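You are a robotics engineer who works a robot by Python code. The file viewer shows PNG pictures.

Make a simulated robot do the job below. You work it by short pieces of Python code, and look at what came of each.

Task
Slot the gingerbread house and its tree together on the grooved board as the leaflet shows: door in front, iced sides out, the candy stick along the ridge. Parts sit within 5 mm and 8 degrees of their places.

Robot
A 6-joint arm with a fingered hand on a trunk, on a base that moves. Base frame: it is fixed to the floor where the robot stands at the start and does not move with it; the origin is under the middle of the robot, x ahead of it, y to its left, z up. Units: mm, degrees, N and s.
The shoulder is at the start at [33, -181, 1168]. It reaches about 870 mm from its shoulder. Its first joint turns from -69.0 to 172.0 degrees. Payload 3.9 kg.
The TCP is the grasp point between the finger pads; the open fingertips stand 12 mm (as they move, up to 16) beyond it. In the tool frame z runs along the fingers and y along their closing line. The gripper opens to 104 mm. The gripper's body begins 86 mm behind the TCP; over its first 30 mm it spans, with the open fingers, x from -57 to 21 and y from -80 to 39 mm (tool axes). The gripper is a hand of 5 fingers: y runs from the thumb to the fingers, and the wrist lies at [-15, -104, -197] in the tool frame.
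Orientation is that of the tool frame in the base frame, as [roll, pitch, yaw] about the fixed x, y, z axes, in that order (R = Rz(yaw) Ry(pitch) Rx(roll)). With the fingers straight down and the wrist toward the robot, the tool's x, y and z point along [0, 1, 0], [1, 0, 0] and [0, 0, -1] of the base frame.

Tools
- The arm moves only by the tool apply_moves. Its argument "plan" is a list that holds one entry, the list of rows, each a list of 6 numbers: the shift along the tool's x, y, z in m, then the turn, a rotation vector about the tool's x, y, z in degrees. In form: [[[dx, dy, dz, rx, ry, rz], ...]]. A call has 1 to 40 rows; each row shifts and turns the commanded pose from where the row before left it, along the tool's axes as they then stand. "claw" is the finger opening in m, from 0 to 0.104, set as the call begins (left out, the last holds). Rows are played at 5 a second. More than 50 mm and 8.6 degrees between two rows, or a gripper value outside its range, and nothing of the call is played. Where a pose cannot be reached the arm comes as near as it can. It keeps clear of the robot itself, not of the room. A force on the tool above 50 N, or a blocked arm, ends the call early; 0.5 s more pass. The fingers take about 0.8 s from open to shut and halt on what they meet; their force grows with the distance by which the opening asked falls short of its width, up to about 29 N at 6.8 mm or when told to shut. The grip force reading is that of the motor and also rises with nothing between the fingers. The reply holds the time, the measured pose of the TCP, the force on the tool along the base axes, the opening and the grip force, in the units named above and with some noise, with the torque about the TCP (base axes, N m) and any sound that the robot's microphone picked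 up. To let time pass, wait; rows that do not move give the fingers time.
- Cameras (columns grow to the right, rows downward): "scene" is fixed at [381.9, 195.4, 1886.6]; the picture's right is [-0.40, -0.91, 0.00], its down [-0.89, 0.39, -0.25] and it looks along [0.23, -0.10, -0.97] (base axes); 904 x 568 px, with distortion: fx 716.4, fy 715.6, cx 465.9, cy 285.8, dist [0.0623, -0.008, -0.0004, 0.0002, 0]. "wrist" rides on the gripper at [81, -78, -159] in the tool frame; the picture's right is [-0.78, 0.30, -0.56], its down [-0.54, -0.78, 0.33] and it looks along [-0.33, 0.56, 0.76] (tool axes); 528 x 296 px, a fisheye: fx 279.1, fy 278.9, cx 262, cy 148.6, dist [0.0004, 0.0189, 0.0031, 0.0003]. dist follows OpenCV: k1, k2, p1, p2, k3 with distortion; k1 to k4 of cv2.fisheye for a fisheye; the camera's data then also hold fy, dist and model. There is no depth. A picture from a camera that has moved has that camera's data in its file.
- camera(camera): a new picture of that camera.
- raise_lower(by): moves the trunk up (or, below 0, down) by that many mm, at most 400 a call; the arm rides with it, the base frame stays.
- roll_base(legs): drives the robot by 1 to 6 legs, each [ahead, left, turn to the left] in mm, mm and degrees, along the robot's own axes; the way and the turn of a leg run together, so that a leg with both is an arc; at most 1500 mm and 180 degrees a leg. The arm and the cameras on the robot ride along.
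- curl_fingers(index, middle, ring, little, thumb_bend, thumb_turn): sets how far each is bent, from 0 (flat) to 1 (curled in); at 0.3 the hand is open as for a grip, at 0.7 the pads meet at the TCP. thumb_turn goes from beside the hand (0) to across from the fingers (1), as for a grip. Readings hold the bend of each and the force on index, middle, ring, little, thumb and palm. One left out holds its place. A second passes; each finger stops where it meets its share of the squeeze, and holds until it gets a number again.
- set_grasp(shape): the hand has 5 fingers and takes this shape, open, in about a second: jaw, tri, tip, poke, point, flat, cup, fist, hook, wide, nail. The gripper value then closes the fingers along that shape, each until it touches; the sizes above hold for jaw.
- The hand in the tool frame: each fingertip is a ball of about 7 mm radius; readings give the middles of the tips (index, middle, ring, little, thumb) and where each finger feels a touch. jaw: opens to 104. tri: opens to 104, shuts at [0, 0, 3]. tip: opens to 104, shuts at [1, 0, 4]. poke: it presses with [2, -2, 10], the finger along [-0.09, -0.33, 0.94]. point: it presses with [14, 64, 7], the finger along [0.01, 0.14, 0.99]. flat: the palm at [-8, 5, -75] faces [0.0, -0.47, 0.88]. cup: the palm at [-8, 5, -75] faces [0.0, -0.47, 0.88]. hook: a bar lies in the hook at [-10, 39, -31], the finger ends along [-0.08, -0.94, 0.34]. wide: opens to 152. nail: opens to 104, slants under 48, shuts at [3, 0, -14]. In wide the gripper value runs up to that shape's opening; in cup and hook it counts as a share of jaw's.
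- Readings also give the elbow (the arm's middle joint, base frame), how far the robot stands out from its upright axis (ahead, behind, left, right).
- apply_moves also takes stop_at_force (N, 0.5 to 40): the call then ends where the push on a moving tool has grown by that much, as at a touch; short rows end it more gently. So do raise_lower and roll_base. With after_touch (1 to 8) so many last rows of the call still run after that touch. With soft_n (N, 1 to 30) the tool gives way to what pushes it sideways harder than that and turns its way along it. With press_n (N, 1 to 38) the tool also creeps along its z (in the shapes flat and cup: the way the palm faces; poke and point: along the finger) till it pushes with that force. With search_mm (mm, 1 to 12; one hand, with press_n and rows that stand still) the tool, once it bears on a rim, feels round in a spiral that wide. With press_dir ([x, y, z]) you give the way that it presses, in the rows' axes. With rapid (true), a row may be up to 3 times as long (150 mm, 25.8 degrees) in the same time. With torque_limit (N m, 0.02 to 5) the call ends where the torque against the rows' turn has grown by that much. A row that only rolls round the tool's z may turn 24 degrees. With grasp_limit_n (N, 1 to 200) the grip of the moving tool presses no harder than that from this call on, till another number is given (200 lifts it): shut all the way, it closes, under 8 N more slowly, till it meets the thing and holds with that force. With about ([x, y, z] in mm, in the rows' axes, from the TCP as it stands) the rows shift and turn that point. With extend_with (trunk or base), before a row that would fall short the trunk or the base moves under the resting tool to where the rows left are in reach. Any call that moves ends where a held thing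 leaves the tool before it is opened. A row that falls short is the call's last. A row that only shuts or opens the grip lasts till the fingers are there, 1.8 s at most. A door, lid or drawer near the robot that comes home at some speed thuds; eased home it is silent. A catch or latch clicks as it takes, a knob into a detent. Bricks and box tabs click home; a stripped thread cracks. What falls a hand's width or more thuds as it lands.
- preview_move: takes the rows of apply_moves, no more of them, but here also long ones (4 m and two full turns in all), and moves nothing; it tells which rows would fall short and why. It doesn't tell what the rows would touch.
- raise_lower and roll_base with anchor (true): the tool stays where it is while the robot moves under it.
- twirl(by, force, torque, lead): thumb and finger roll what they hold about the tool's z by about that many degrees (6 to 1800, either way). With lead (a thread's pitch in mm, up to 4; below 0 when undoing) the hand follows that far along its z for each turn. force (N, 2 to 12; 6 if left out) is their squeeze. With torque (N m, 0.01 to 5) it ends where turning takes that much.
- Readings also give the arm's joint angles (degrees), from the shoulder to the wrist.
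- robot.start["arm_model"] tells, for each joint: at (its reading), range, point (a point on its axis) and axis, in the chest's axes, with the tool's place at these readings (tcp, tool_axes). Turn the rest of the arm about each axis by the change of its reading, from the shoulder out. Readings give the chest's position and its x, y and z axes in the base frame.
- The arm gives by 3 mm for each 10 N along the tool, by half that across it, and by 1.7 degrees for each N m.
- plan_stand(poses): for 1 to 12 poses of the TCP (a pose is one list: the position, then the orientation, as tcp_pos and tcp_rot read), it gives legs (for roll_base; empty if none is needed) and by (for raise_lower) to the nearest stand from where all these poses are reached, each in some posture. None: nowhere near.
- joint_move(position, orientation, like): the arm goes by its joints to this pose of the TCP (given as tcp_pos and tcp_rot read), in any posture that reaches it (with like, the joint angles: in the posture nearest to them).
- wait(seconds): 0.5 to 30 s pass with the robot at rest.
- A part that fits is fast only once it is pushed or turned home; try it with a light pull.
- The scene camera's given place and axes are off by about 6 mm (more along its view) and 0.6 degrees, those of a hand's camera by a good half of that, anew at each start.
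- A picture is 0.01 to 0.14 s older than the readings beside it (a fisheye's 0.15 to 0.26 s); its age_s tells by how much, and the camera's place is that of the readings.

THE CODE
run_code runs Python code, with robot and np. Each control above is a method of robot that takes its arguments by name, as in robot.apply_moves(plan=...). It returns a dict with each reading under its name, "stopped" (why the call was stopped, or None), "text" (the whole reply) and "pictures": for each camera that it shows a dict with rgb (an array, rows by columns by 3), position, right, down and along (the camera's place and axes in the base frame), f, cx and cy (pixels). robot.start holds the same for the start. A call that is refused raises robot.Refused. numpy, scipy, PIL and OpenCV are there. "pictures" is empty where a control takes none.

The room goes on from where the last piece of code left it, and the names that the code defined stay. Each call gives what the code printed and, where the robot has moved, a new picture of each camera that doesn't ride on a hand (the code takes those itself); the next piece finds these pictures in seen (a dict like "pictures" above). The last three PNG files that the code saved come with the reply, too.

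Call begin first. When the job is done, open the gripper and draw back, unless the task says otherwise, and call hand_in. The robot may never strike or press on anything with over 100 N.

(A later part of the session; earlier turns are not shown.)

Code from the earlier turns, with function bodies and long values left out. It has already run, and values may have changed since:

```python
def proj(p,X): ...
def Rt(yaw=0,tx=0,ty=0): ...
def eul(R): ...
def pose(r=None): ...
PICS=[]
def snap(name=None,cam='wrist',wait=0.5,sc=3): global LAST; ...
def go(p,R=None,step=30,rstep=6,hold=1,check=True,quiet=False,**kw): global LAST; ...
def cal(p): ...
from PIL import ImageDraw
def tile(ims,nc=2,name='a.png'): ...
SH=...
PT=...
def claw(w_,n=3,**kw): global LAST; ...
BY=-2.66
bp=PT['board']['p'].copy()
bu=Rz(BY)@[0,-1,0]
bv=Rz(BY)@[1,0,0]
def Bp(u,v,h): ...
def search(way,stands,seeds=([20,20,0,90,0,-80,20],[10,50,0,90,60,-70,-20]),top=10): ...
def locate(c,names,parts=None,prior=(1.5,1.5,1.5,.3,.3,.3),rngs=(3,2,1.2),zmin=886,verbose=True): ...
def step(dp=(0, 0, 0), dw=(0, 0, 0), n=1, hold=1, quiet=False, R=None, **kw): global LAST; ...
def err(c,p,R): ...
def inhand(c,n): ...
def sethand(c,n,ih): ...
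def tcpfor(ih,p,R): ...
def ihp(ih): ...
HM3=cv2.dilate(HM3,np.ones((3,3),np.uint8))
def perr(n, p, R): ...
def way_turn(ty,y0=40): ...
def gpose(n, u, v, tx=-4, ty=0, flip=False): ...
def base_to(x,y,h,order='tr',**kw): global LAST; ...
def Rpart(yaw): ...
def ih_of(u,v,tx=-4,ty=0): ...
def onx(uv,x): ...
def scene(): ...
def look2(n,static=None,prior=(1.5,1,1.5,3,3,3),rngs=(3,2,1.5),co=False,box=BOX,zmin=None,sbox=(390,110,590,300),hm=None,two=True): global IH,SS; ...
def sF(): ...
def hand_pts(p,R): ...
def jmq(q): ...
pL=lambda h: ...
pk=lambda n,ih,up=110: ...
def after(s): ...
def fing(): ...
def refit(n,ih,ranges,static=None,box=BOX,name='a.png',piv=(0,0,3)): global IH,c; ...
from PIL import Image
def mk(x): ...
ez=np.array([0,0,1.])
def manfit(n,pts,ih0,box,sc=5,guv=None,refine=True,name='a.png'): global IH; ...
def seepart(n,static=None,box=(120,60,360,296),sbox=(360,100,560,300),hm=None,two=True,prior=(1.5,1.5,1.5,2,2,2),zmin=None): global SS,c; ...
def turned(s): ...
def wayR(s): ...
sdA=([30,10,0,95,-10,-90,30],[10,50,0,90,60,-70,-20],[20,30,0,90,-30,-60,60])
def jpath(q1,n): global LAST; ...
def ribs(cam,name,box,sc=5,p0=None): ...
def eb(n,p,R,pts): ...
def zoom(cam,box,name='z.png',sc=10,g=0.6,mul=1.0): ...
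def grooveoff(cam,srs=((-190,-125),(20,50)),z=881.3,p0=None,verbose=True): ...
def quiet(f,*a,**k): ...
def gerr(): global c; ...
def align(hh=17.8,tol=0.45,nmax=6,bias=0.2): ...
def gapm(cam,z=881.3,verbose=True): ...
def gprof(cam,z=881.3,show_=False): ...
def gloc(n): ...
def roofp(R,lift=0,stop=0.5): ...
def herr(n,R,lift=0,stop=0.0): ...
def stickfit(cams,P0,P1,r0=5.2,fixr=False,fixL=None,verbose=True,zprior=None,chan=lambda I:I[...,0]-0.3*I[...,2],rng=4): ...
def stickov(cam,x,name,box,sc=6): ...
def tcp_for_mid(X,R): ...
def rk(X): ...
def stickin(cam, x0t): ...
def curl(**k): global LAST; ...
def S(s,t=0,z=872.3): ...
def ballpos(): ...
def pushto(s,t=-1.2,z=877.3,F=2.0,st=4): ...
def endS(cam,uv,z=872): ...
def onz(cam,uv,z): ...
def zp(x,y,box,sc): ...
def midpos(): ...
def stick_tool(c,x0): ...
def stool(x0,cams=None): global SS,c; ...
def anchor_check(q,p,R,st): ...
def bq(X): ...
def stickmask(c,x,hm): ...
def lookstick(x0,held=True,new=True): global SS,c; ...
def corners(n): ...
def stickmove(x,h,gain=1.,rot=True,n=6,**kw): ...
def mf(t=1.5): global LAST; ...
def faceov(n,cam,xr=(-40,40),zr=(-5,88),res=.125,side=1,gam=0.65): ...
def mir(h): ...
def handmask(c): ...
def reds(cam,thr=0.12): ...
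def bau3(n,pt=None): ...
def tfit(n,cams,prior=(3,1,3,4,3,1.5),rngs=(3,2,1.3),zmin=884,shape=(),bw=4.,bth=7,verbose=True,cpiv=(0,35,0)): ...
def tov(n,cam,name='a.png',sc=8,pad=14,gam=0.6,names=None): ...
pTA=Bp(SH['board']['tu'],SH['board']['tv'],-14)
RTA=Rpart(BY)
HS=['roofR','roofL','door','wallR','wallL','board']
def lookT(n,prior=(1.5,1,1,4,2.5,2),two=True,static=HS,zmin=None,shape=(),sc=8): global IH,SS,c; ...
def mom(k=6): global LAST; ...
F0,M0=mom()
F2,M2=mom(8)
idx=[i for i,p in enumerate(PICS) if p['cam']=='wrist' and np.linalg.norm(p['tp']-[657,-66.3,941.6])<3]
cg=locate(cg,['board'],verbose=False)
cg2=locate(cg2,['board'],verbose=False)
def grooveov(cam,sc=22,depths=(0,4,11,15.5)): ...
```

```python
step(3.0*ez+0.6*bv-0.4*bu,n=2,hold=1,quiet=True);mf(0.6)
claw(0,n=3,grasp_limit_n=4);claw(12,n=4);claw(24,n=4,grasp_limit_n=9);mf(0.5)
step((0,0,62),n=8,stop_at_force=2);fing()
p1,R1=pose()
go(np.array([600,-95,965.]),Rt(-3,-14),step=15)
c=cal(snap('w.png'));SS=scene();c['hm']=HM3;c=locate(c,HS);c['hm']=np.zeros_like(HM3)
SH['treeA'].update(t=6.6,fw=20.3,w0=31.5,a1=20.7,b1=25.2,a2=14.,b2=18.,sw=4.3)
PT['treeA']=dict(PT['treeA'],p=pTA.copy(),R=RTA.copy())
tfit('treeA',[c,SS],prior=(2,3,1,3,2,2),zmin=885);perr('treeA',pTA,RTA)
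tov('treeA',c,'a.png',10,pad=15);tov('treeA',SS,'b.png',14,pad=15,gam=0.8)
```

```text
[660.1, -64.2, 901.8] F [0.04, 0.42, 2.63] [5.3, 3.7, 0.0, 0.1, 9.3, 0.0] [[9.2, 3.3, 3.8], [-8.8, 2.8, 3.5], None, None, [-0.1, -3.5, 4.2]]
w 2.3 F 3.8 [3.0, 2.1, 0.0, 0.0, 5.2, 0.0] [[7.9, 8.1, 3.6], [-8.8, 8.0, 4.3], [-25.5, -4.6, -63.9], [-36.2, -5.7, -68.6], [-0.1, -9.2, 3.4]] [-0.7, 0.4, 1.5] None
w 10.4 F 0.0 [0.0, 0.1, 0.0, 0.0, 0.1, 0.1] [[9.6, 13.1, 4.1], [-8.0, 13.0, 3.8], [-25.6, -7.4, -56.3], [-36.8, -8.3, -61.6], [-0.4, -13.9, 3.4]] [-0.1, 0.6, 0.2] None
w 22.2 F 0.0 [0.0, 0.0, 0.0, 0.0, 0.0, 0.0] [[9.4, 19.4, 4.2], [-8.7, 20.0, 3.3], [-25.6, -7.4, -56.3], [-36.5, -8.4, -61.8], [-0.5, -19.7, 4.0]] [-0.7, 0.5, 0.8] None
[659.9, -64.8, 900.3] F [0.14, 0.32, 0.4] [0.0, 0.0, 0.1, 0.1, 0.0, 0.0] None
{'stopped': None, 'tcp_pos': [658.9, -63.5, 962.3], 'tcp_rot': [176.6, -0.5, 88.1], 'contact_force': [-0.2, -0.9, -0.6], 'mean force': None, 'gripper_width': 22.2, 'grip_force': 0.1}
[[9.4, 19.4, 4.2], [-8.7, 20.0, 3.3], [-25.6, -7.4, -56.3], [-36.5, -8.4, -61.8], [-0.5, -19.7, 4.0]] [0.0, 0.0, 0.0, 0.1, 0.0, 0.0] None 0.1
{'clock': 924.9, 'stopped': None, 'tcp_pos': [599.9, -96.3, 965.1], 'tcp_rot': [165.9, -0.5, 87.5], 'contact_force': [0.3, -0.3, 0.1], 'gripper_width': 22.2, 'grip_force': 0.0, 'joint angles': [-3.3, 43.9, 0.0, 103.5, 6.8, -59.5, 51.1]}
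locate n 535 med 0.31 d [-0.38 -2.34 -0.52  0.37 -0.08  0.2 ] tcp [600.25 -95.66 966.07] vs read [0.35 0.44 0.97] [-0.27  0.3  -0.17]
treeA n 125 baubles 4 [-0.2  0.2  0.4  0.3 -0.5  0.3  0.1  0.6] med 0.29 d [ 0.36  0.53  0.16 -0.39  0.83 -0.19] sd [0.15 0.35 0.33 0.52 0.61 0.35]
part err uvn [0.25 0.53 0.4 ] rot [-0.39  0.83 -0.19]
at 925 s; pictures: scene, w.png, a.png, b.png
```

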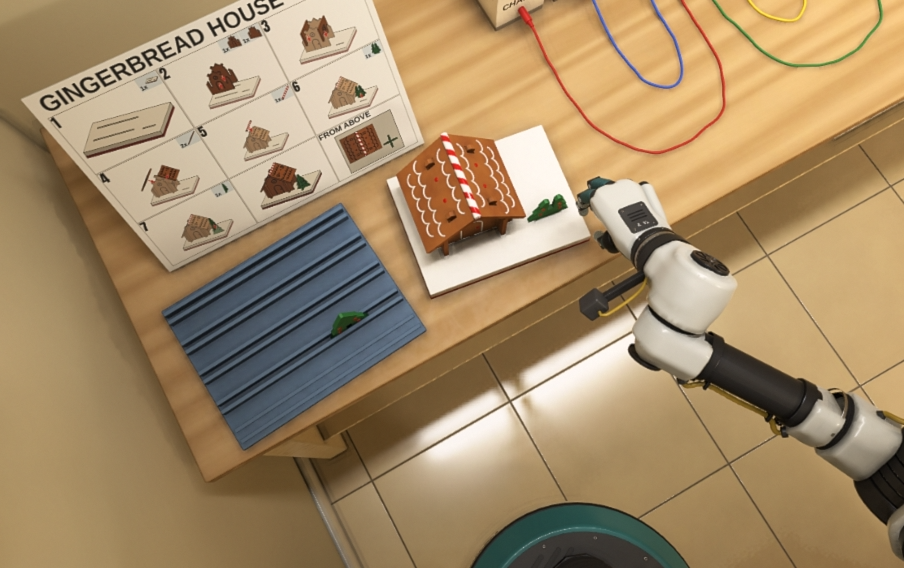

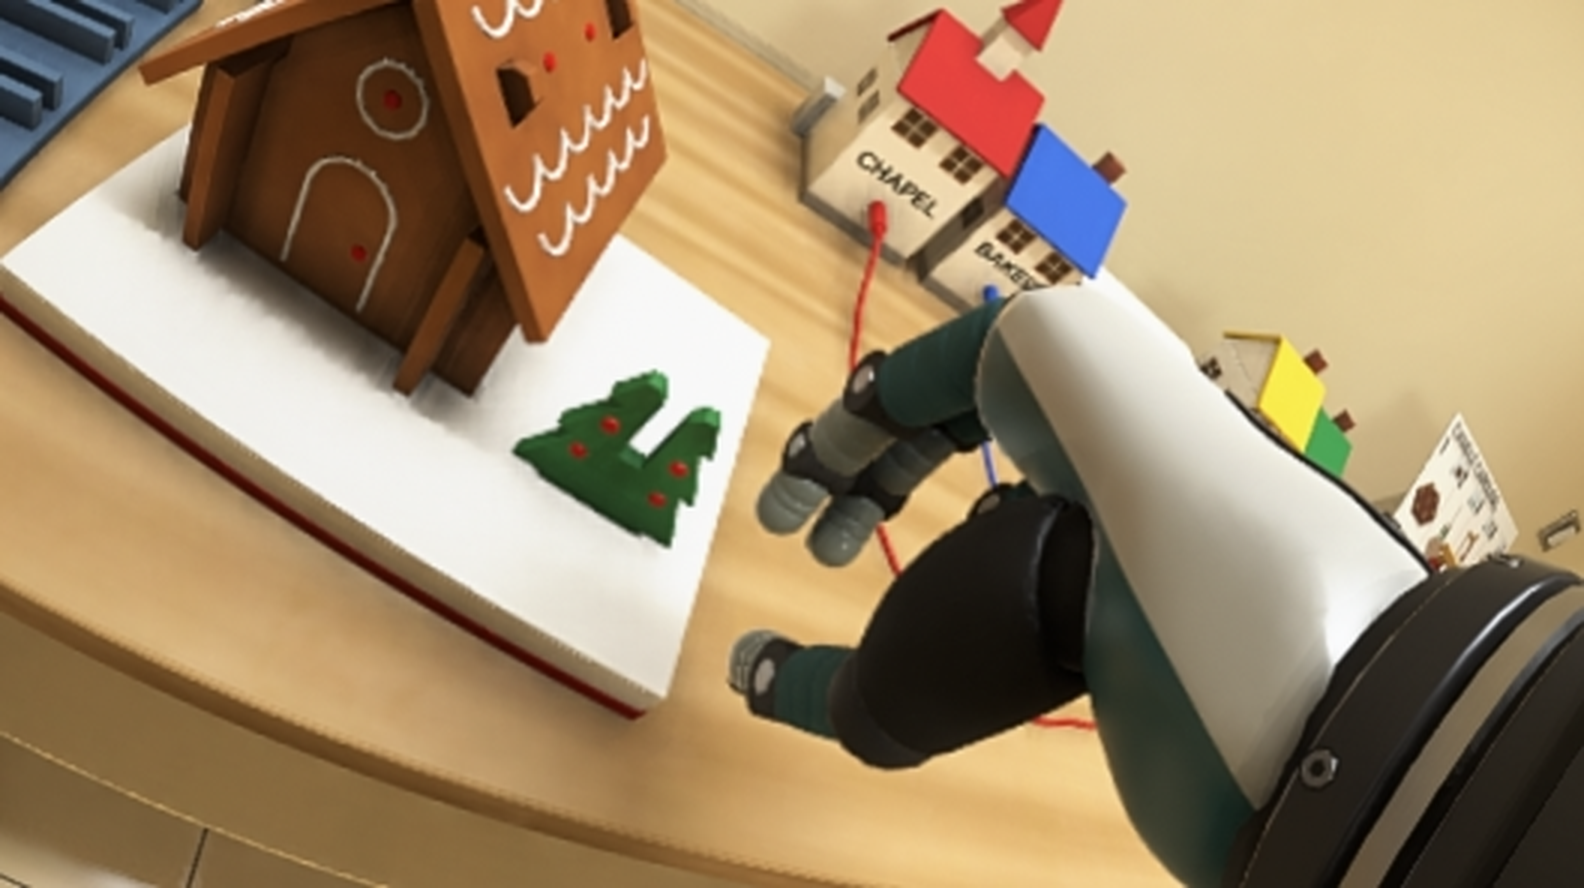

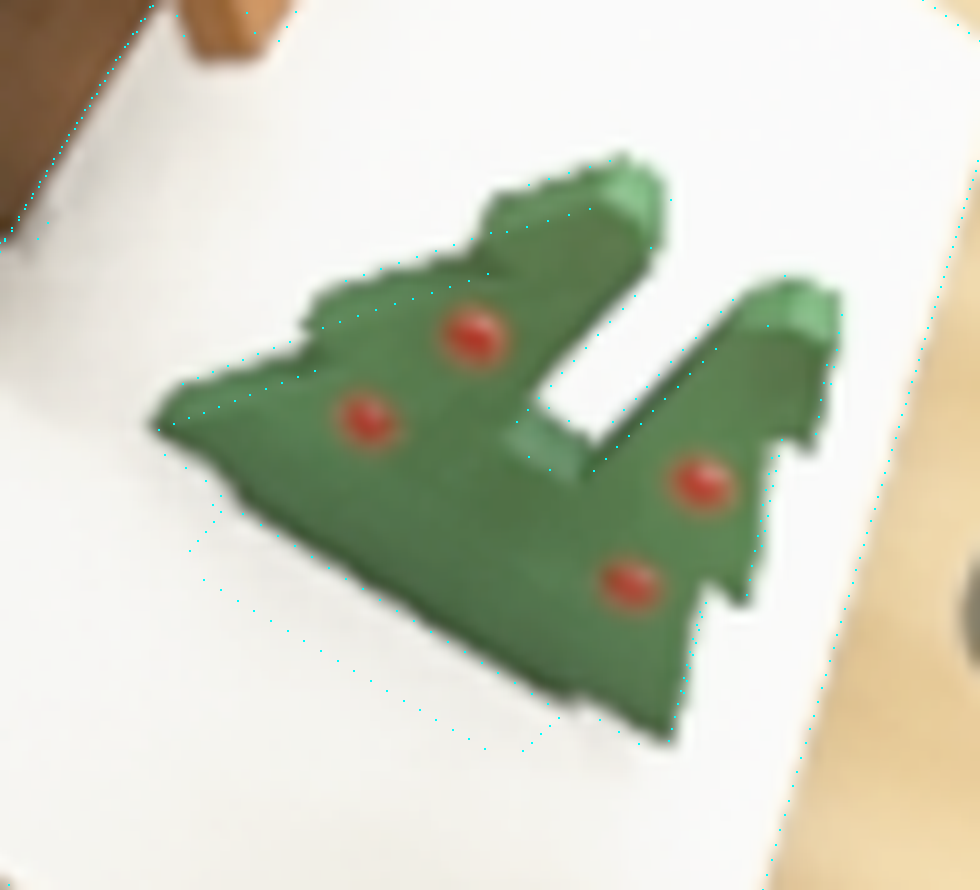

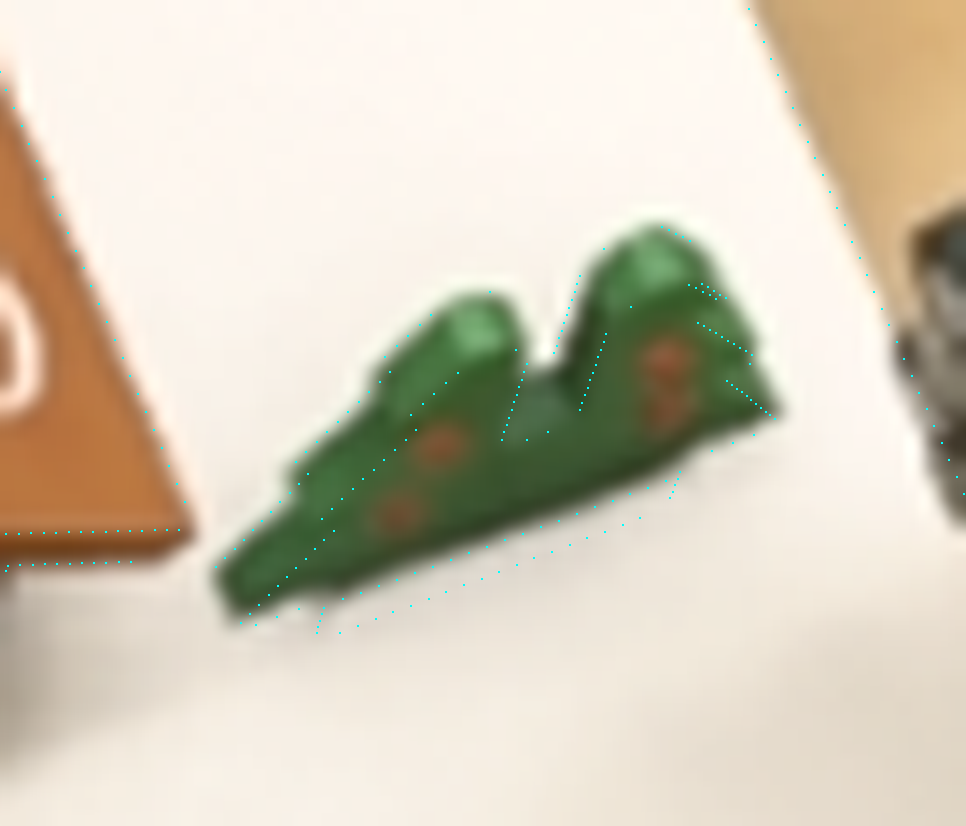

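```python
tfit('treeA',[c,SS],prior=(1,1,1,2,2,1),zmin=885,shape=('w0','a1','b1','a2','b2','sw','sv','H'));perr('treeA',pTA,RTA)
tile([faceov('treeA',c)],1,'a.png')
SH['treeA']['t']=6.6
tfit('treeB',[SS],prior=(4,0.3,4,1,3,0.5),zmin=884,rngs=(4,3,2,1.3));print(PT['treeB']['p'],eul(PT['treeB']['R']@Rpart(0).T));tov('treeB',SS,'b.png',14,pad=15,gam=0.8)
gB,RgB=gpose('treeB',0,57,tx=-4)
pTB=PT['treeA']['p']+14*ez;RTB=Rpart(BY+90)
pQ,RQ=tcpfor(ih_of(0,57),pTB,RTB);print(gB,pQ,eul(RQ))
wayB=[(gB+60*ez,RgB),(gB,RgB),(gB+60*ez,RgB)]
stands=[(x_,y_,h,1323) for x_ in (-60,-20,20,60,100) for y_ in (0,50,100,150) for h in (20,30,42,50,60,70)]
r1=search(wayB,stands,seeds=sdA,top=5);print()
wayQ=[(pQ+np.array([-60,0,90]),Rt(20,-4)),(pQ+80*ez,RQ),(pQ,RQ),(pQ+90*ez,RQ)]
stands2=[(x_,y_,h,1323) for x_ in (-100,-60,-20,20,60) for y_ in (-150,-100,-50,0,50,100) for h in (10,20,30,42,50,60)]
r2=search(wayQ,stands2,seeds=sdA,top=10)
```

```text
treeA n 138 baubles 4 [-0.1  0.   0.5 -0.  -0.3  0.1  0.4  0.2] med 0.18 d [-0.03  0.3  -0.25  0.54  0.27  0.16] sd [0.14 0.33 0.3  0.61 0.56 0.33]
{'w0': (30.9, 0.6), 'a1': (19.8, 0.7), 'b1': (24.8, 0.5), 'a2': (13.1, 0.6), 'b2': (17.9, 0.6), 'sw': (4.7, 0.1), 'sv': (41.1, 0.6), 'H': (74.5, 0.9)}
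part err uvn [ 0.31  0.83 -0.19] rot [ 0.15  1.1  -0.03]
treeB n 76 baubles 0 [] med 0.10 d [-0.98 -0.    2.12 -0.48 -0.17  0.05] sd [0.42 0.3  0.22 0.44 0.99 0.41]
[621.45 263.45 866.4 ] [-0.05  0.48 11.33]
[621.27 263.47 925.86] [659.82 -64.42 943.55] [176.     0.   177.34]
(-60, 150, 60, 1323) 34.2 [  2.  48. 103.  15. -78.  59.] [  2.  48. 103.  15. -78.  59.]
(-60, 50, 70, 1323) 33.7 [  5.  48.  97.  13. -81.  64.] [  5.  48.  97.  13. -81.  64.]
(-60, 50, 60, 1323) 33.2 [ 24.  26.  87.  -3. -82.  44.] [ 24.  26.  87.  -3. -82.  44.]
(-60, 100, 60, 1323) 32.8 [ 14.  35.  95.   5. -82.  49.] [ 14.  35.  95.   5. -82.  49.]
(-60, 150, 50, 1323) 32.7 [ 21.  25.  93.   1. -81.  37.] [ 21.  25.  93.   1. -81.  37.]

(-60, -150, 50, 1323) 27.9 [ 14.  37. 107.  16. -85.  36.] [ 38.  46.  67.  70. -86. -50.]
(-20, -150, 50, 1323) 25.8 [ 10.  36. 115.  13. -89.  39.] [ 26.  51.  83.  76. -81. -40.]
(-20, -100, 42, 1323) 25.7 [ 14.  29. 114.  13. -89.  29.] [ 35.  42.  78.  70. -89. -47.]
(-20, -150, 42, 1323) 24.0 [ 22.  17. 108.   2. -91.  22.] [ 40.  34.  75.  62. -91. -47.]
(-20, -50, 42, 1323) 23.3 [  2.  48. 119.  25. -80.  42.] [ 29.  51.  79.  79. -86. -49.]
(-60, -50, 42, 1323) 22.2 [ 10.  45. 110.  26. -79.  34.] [ 43.  45.  62.  71. -91. -59.]
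(20, -100, 42, 1323) 22.0 [ 10.  27. 122.  10. -93.  31.] [ 25.  47.  92.  75. -85. -39.]
(-60, -100, 42, 1323) 21.9 [ 19.  30. 105.  15. -86.  26.] [ 47.  38.  60.  64. -91. -57.]
(20, -150, 50, 1323) 21.2 [  6.  33. 123.   9. -93.  40.] [ 16.  57.  96.  80. -74. -32.]
(20, 50, 30, 1323) 20.9 [ -0.  50. 123.  31. -77.  35.] [ 32.  46.  81.  79. -94. -55.]
at 925 s; pictures: a.png, b.png
```

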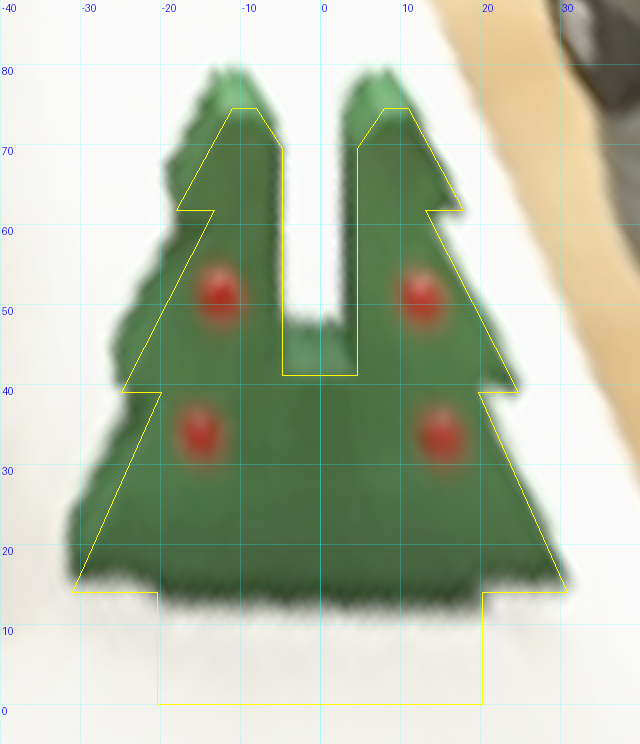

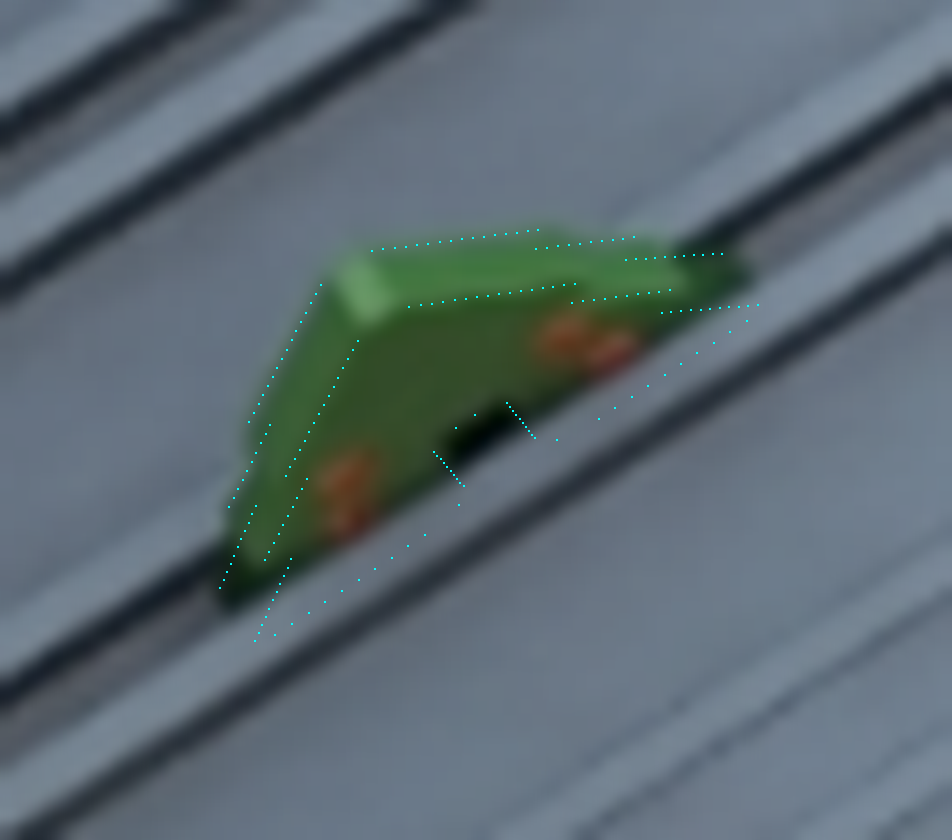

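```python
SH['treeB'].update(w0=30.9,a1=19.8,b1=24.8,a2=13.1,b2=17.9,sw=4.7)
go(np.array([550,-50,1010.]),Rt(-5,-4),step=25,quiet=True)
base_to(-58.5,100,59)
PT['treeB']=dict(PT['treeB'],R=Rpart(10.8));gB,RgB=gpose('treeB',0,57,tx=-4)
go(gB+np.array([-30,0,75]),RgB,step=25,quiet=True)
go(gB+42*ez,RgB,step=12,stop_at_force=3)
c=cal(snap('w.png'));c['hm']=np.zeros_like(HM3)
tfit('treeB',[c],prior=(3,0.7,3,1.5,1.5,0.7),zmin=884);tov('treeB',c)
gB,RgB=gpose('treeB',0,57,tx=-4);print(gB,eul(RgB),err(c,gB,RgB))
```

```text
{'stopped': None, 'tcp_pos': [545.3, 264.2, 1009.5], 'tcp_rot': [176.1, 0.3, 113.9], 'robot x, y, heading': [-58.6, 99.4, 59.6], 'chest position': [-69.7, 73.7, 1324.2], 'joint angles': [5.0, 38.2, 0.0, 115.4, 10.9, -87.2, 46.2], 'contact_force': [0.0, -0.2, 0.5]}
{'clock': 932.4, 'stopped': None, 'tcp_pos': [622.7, 264.5, 967.7], 'tcp_rot': [176.0, -0.1, 100.6], 'contact_force': [-0.1, 0.5, -0.8], 'gripper_width': 22.2, 'grip_force': 0.0, 'joint angles': [13.8, 33.5, 0.0, 94.4, 2.6, -80.3, 49.4]}
treeB n 54 baubles 2 [-0.  0. -0.  0.] med 0.38 d [ 0.01 -0.01 -1.12 -0.2  -0.03 -0.41] sd [0.31 0.66 0.33 0.59 0.68 0.46]
[622.01 263.37 925.85] [176.2   -0.41 100.77] (array([ -0.89,  -0.41, -42.69]), array([0.28, 0.31, 0.15]))
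at 933 s; pictures: scene, w.png, a.png
```

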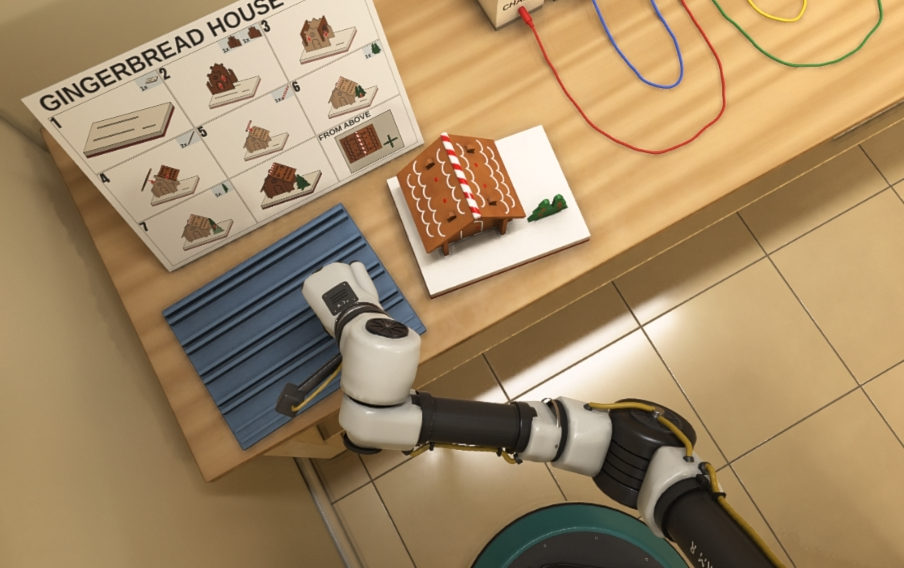

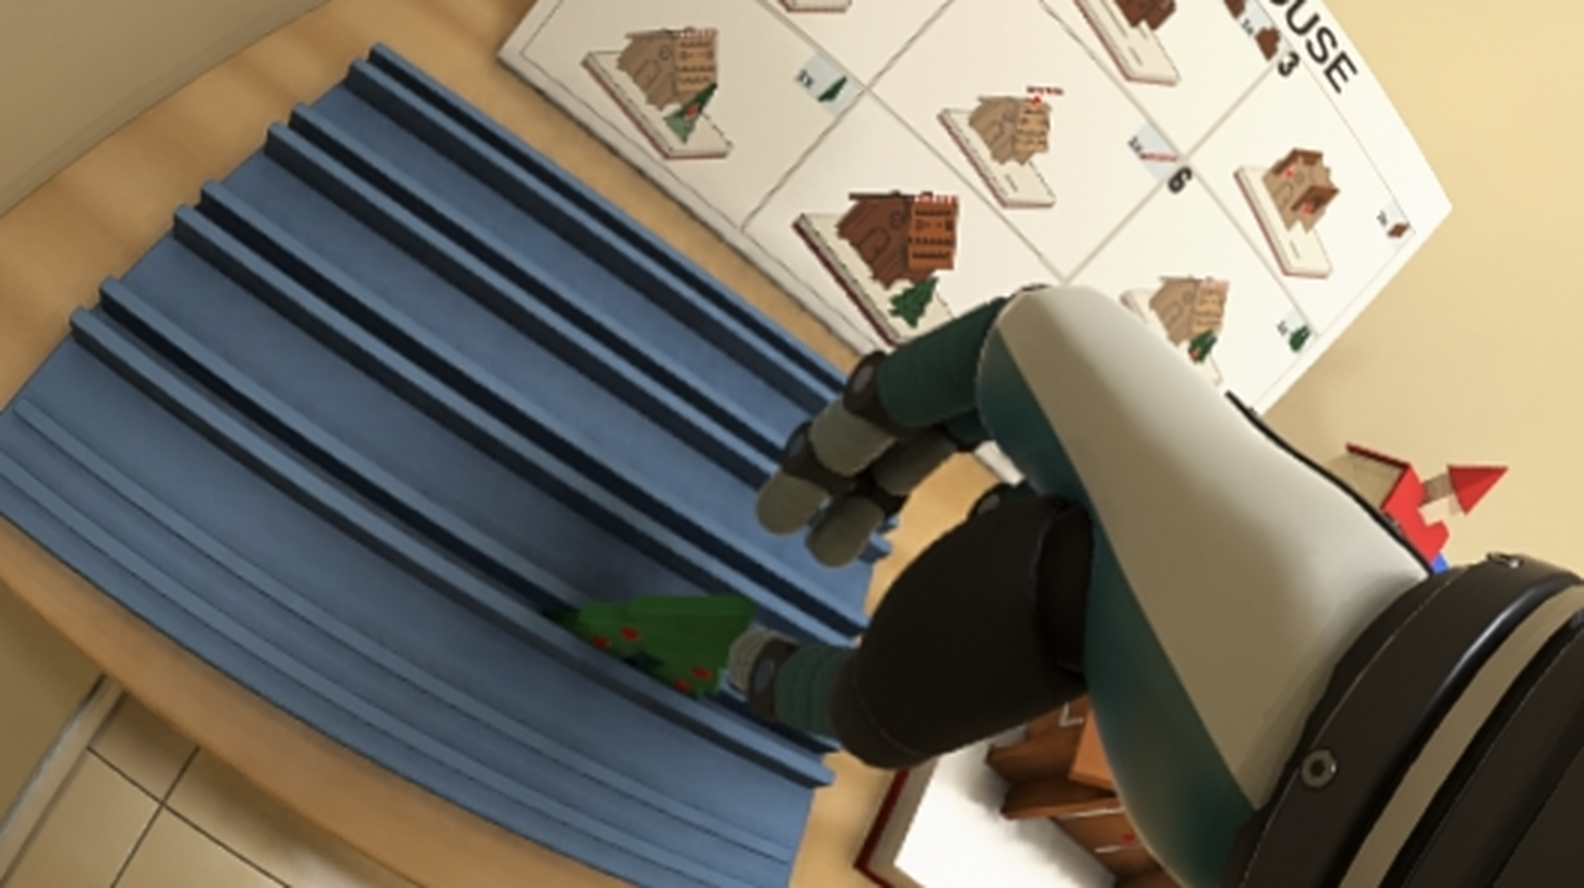

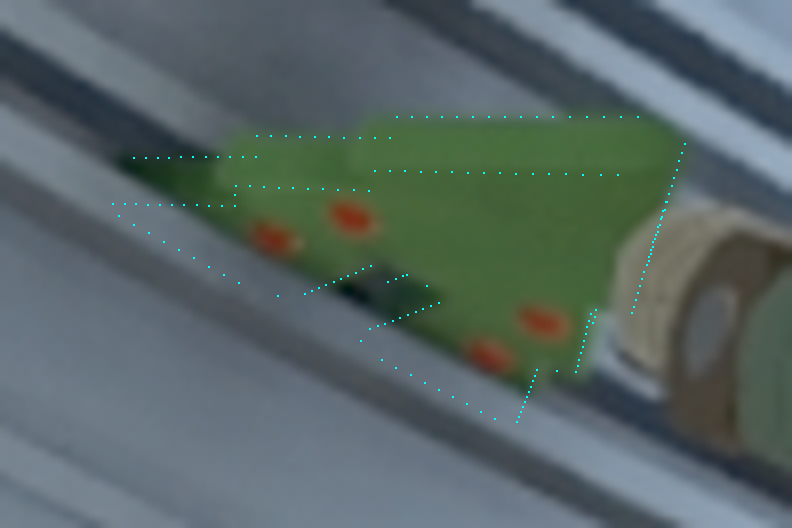

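```python
def crop(cam,box,sc,rot=0,g=0.7):
    im=Image.fromarray(cam['rgb']).crop(box).resize(((box[2]-box[0])*sc,(box[3]-box[1])*sc),Image.BICUBIC).rotate(rot,Image.BICUBIC)
    return ((np.array(im)/255.)**g*255).astype(np.uint8)
tile([crop(c,(190,0,254,64),12,40),crop(c,(260,55,330,125),11,40)[:768,:768],crop(PICS[218],(238,12,308,82),11,40)[:768,:768],crop(PICS[216],(175,8,239,72),12,40)],2,'z.png')
```

```text
at 933 s; pictures: z.png
```

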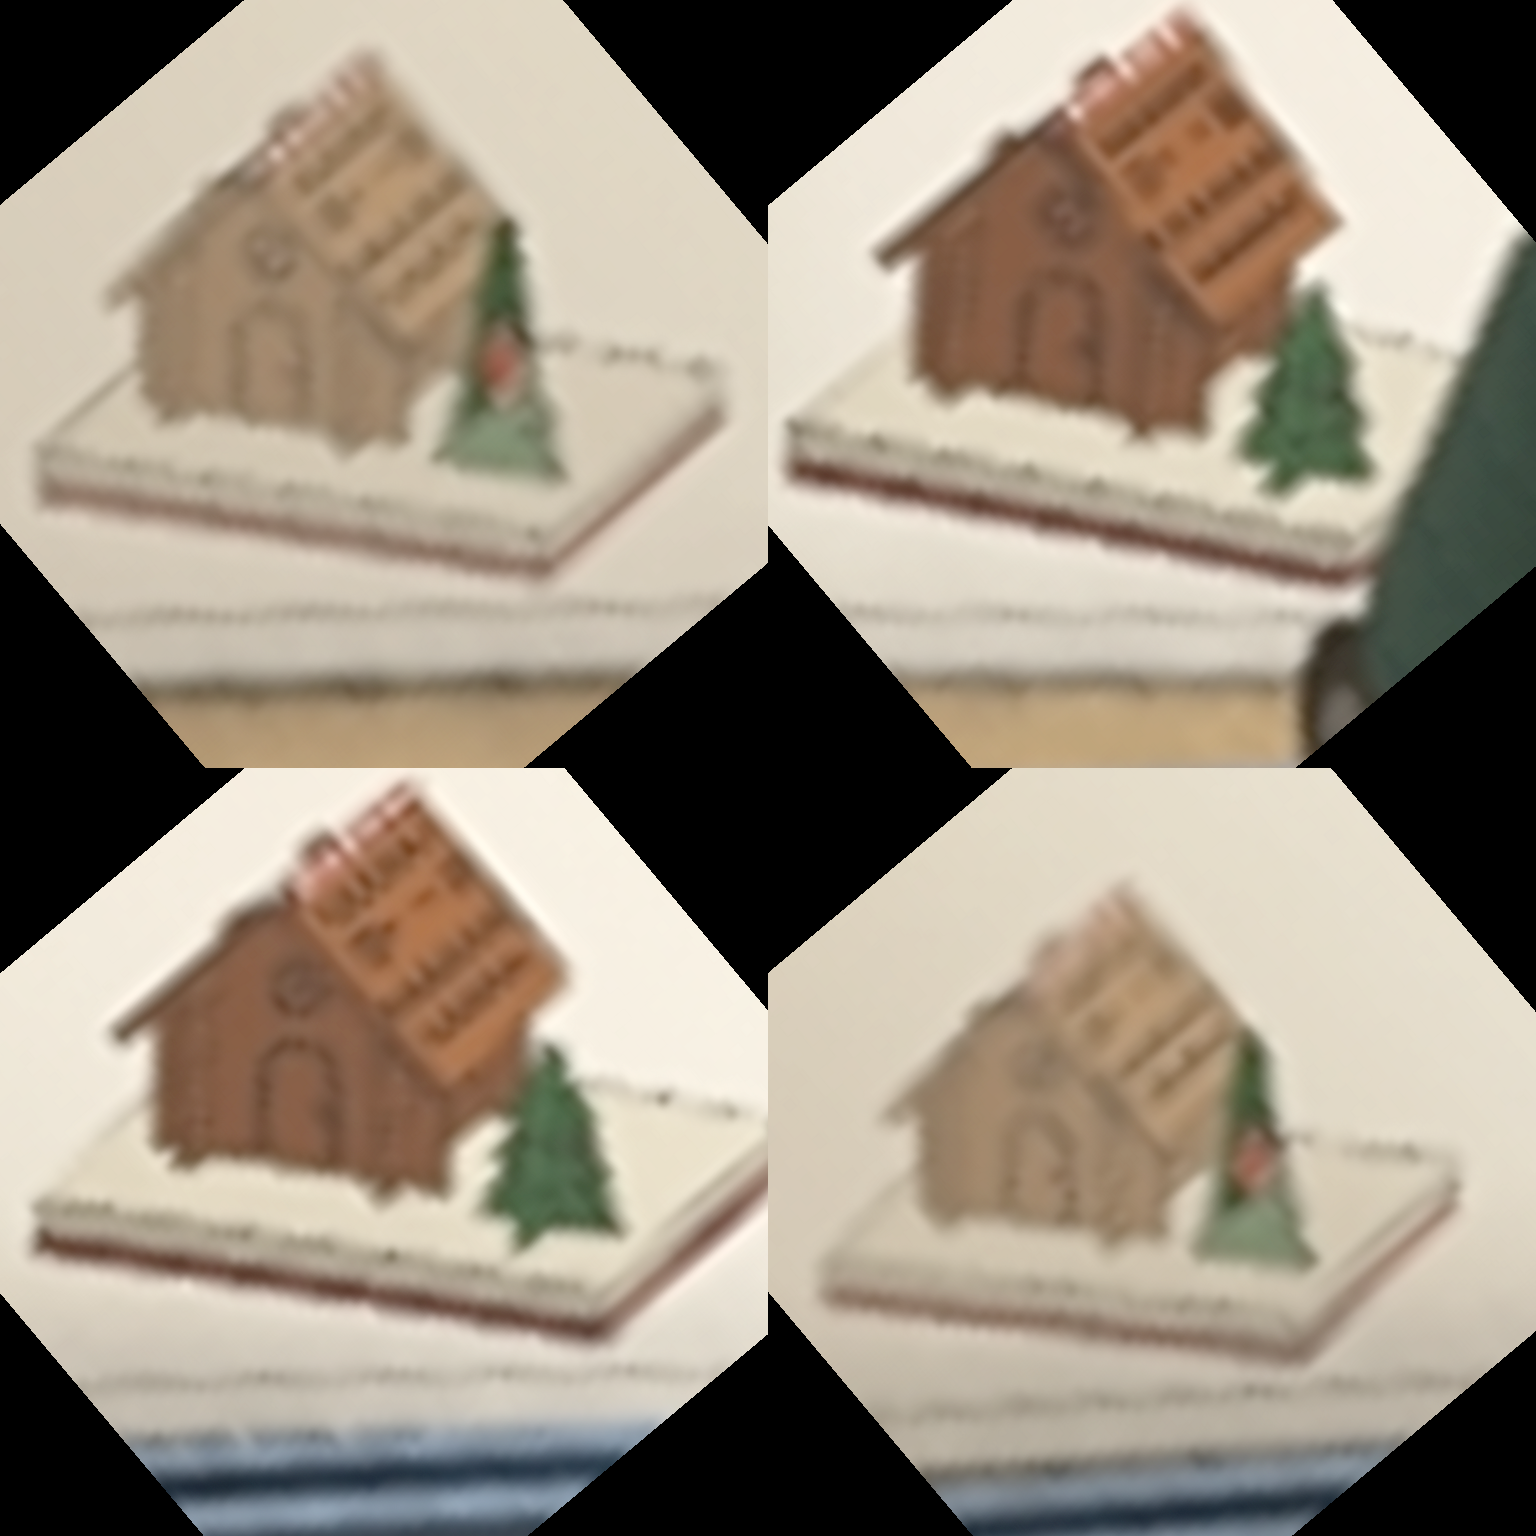

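```python
PT['treeB']=dict(PT['treeB'],R=Rpart(10.7));gB,RgB=gpose('treeB',0,57,tx=-4)
dp,dw=err(c,gB,RgB);r=step(dp,dw,n=9,stop_at_force=2.5,hold=2);fing()
c=cal(snap());c['hm']=np.zeros_like(HM3)
tfit('treeB',[c],prior=(2,0.7,2,1.5,1.5,0.7),zmin=884);tov('treeB',c,sc=10)
IH=inhand(c,'treeB');ihp(IH);gloc('treeB')
```

```text
{'stopped': None, 'tcp_pos': [621.6, 264.0, 925.7], 'tcp_rot': [176.4, 0.3, 100.7], 'contact_force': [-0.2, -0.4, -0.4], 'mean force': [-0.04, -0.05, -0.16], 'gripper_width': 22.2, 'grip_force': 0.0}
[[9.4, 19.4, 4.2], [-8.7, 20.0, 3.3], [-25.6, -7.4, -56.3], [-36.5, -8.4, -61.8], [-0.5, -19.7, 4.0]] [0.1, 0.0, 0.0, 0.0, 0.0, 0.0] None 0.0
treeB n 53 baubles 1 [0.2 0.1] med 0.19 d [ 0.62  0.45 -0.71 -0.39 -0.44 -0.17] sd [0.37 0.6  0.46 0.6  1.02 0.49]
inhand [-0.25 -2.32 58.73] rot [4.04 0.44 0.39]
tips on part [[-10.2, 55.8, -17.8], [7.9, 56.9, -18.4], [-0.0, 53.4, 21.2]]
at 936 s; pictures: scene, a.png
```

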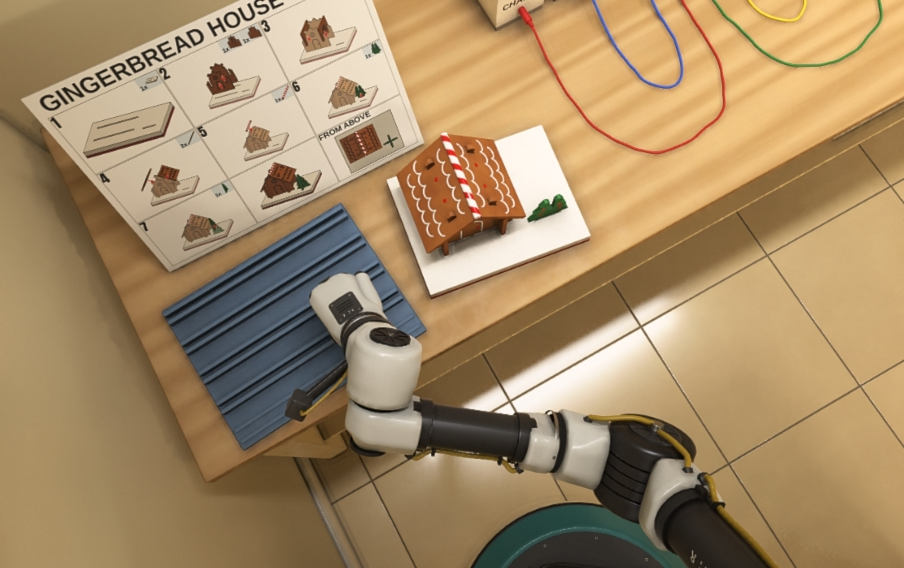

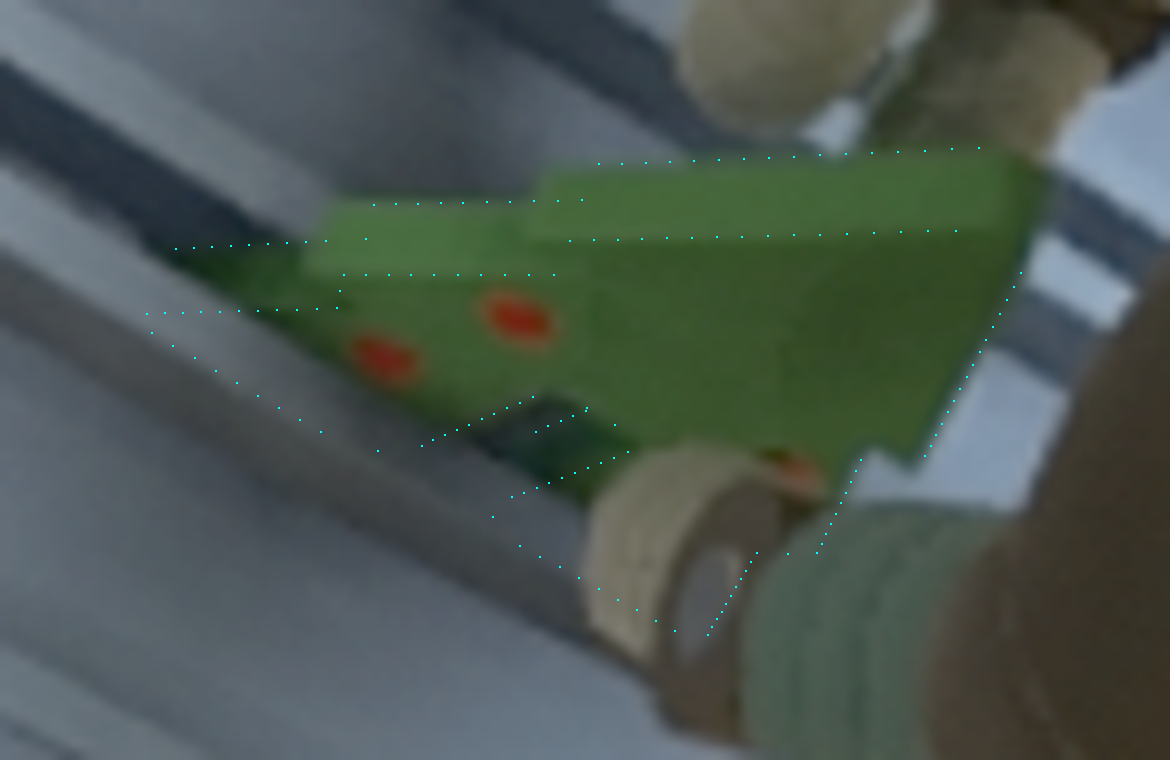

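```python
Rb=PT['treeB']['R']
step(Rb@[0.8,0,-1.4],n=1,hold=2,quiet=True)
claw(12,n=3,grasp_limit_n=9);claw(0,n=6,grasp_limit_n=9);mf(1);fing()
c=cal(snap());c['hm']=np.zeros_like(HM3)
tfit('treeB',[c],prior=(2,0.7,2,3,2,1),zmin=884);tov('treeB',c,sc=10)
IH=inhand(c,'treeB');ihp(IH);gloc('treeB')
```

```text
w 10.4 F 0.1 [0.1, 0.1, 0.0, 0.1, 0.0, 0.0] [[8.2, 13.3, 3.7], [-7.8, 12.7, 3.6], [-25.6, -7.4, -56.3], [-36.5, -8.4, -61.8], [0.2, -13.9, 2.2]] [0.5, 0.5, 0.0] None
w 1.2 F 8.7 [4.6, 4.1, 0.0, 0.0, 8.8, 0.0] [[8.5, 7.2, 4.0], [-8.8, 8.8, 4.8], [-24.9, -5.1, -64.8], [-36.1, -5.9, -70.4], [0.0, -9.9, 3.6]] [-1.2, 0.5, -0.3] None
[621.7, 263.7, 925.1] F [-0.11, -0.06, -0.03] [4.7, 4.1, 0.1, 0.0, 8.8, 0.1] [[7.8, 3.2, 4.5], [-9.7, 3.6, 3.8], None, None, [-0.2, -4.1, 3.1]]
[[8.5, 7.2, 4.0], [-8.8, 8.8, 4.8], [-25.3, -5.0, -65.8], [-37.6, -4.5, -70.1], [0.0, -9.9, 3.6]] [4.7, 4.1, 0.1, 0.0, 8.8, 0.1] [[7.8, 3.2, 4.5], [-9.7, 3.6, 3.8], None, None, [-0.2, -4.1, 3.1]] 8.9
treeB n 57 baubles 1 [0.1 0.1] med 0.42 d [ 0.3   0.03  1.78 -0.28  0.09 -0.66] sd [0.37 0.64 0.46 0.7  1.17 0.61]
inhand [ 0.45 -4.44 58.89] rot [4.31 1.17 0.29]
tips on part [[-9.2, 55.4, -7.4], [8.1, 55.1, -9.2], [-0.6, 54.7, 9.6]]
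at 941 s; pictures: scene, a.png
```

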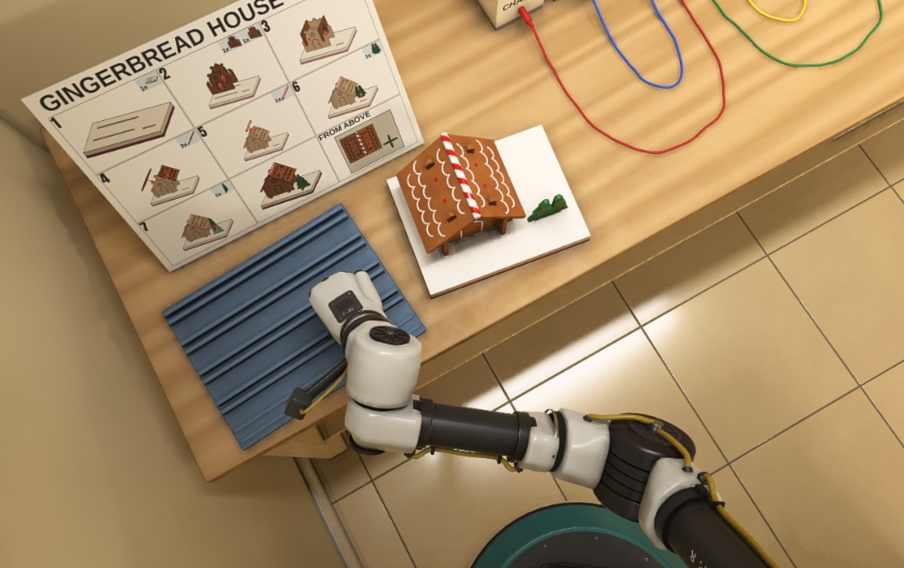

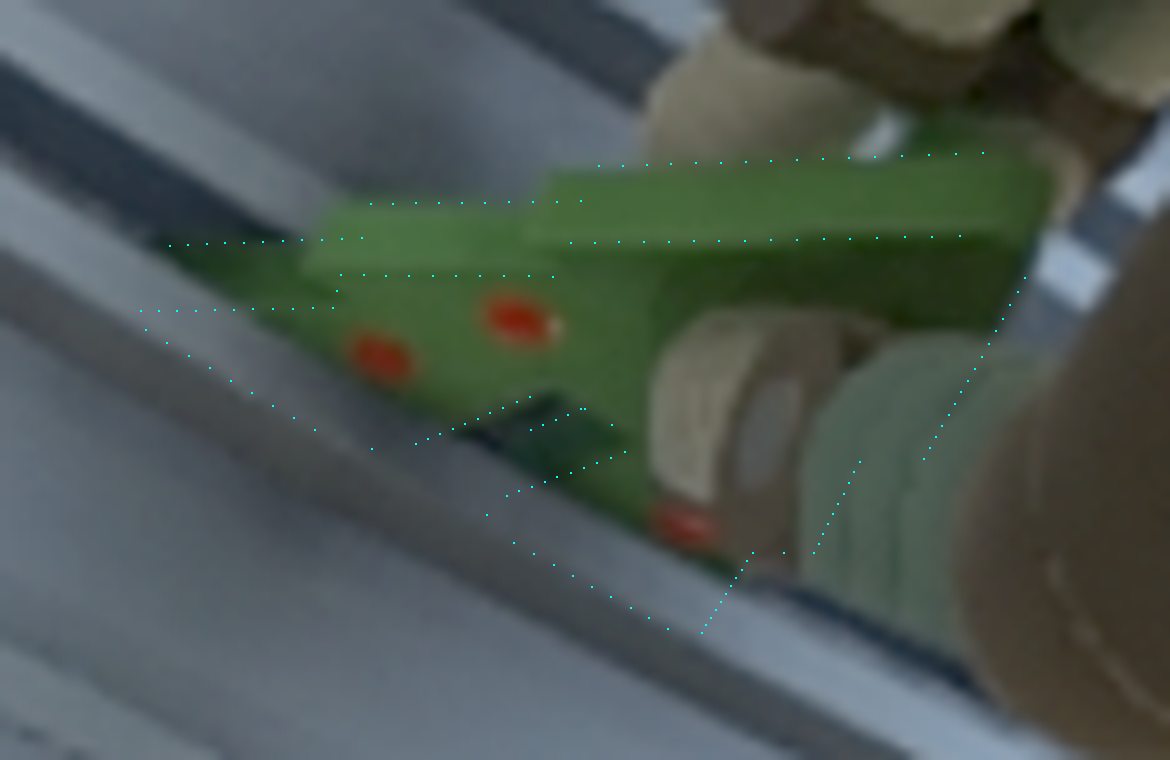

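```python
step(np.array([0,0,20.]),n=6,stop_at_force=4);fing()
step((0,0,60),n=6);fing()
c=cal(snap('w.png'));c['hm']=np.zeros_like(HM3);sethand(c,'treeB',IH)
tfit('treeB',[c],prior=(1.5,1,1,5,3,2),zmin=None,bth=9);tov('treeB',c,sc=10);IH=inhand(c,'treeB');ihp(IH);gloc('treeB')
go(np.array([530,255,1030.]),Rt(25,-4),step=20);fing()
base_to(-20,-110,44,order='rt');fing()
```

```text
{'stopped': None, 'tcp_pos': [622.6, 263.6, 944.6], 'tcp_rot': [176.4, 0.3, 100.6], 'contact_force': [-0.4, 0.5, 0.8], 'mean force': None, 'gripper_width': 1.2, 'grip_force': 9.0}
[[8.5, 7.2, 4.0], [-8.8, 8.8, 4.8], [-25.3, -5.0, -65.8], [-37.6, -4.5, -70.1], [0.0, -9.9, 3.6]] [4.6, 4.0, 0.1, 0.0, 8.9, 0.0] [[7.5, 2.7, 3.7], [-8.8, 2.7, 4.1], None, None, [0.4, -3.8, 3.3]] 9.0
{'stopped': None, 'tcp_pos': [619.9, 262.9, 1005.3], 'tcp_rot': [176.4, 0.3, 100.7], 'contact_force': [0.3, -0.3, -0.1], 'mean force': None, 'gripper_width': 1.2, 'grip_force': 9.0}
[[8.5, 7.2, 4.0], [-8.8, 8.8, 4.8], [-25.3, -5.0, -65.8], [-37.6, -4.5, -70.1], [0.0, -9.9, 3.6]] [4.6, 4.1, 0.0, 0.0, 8.8, 0.1] [[8.0, 3.1, 4.7], [-8.5, 2.7, 3.7], None, None, [-0.3, -3.8, 3.1]] 9.0
treeB n 94 baubles 2 [ 0.   0.1  0.  -0.1] med 0.17 d [-0.06  0.2  -0.27  1.7   0.7   0.87] sd [0.34 0.71 0.38 0.25 0.41 0.34]
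inhand [-0.02 -3.11 58.78] rot [ 2.61  0.32 -0.42]
tips on part [[-8.8, 55.1, -7.9], [8.6, 54.5, -9.4], [-0.4, 54.8, 9.3]]
{'clock': 947.8, 'stopped': None, 'tcp_pos': [530.2, 256.3, 1030.0], 'tcp_rot': [175.6, 0.0, 115.1], 'contact_force': [0.2, -0.5, 0.6], 'gripper_width': 1.2, 'grip_force': 9.3, 'joint angles': [1.2, 43.8, 0.0, 122.1, 14.5, -88.8, 51.2]}
[[8.5, 7.2, 4.0], [-8.8, 8.8, 4.8], [-25.3, -5.0, -65.8], [-37.6, -4.5, -70.1], [0.0, -9.9, 3.6]] [4.6, 4.1, 0.0, 0.0, 8.7, 0.0] [[7.7, 3.2, 3.5], [-8.6, 2.7, 3.7], None, None, [0.2, -4.5, 3.2]] 9.3
{'stopped': None, 'tcp_pos': [589.8, -113.7, 1028.8], 'tcp_rot': [175.6, -0.1, 99.7], 'robot x, y, heading': [-18.7, -108.0, 44.3], 'chest position': [-36.9, -131.9, 1324.4], 'joint angles': [1.0, 44.2, 0.0, 122.1, 14.8, -88.6, 51.4], 'contact_force': [-0.4, 0.5, -0.4]}
[[8.5, 7.2, 4.0], [-8.8, 8.8, 4.8], [-25.3, -5.0, -65.8], [-37.6, -4.5, -70.1], [-0.5, -9.1, 2.7]] [4.6, 4.1, 0.0, 0.0, 8.7, 0.1] [[8.2, 2.7, 3.8], [-8.5, 2.2, 4.9], None, None, [0.0, -4.5, 2.4]] 8.5
at 951 s; pictures: scene, w.png, a.png
```

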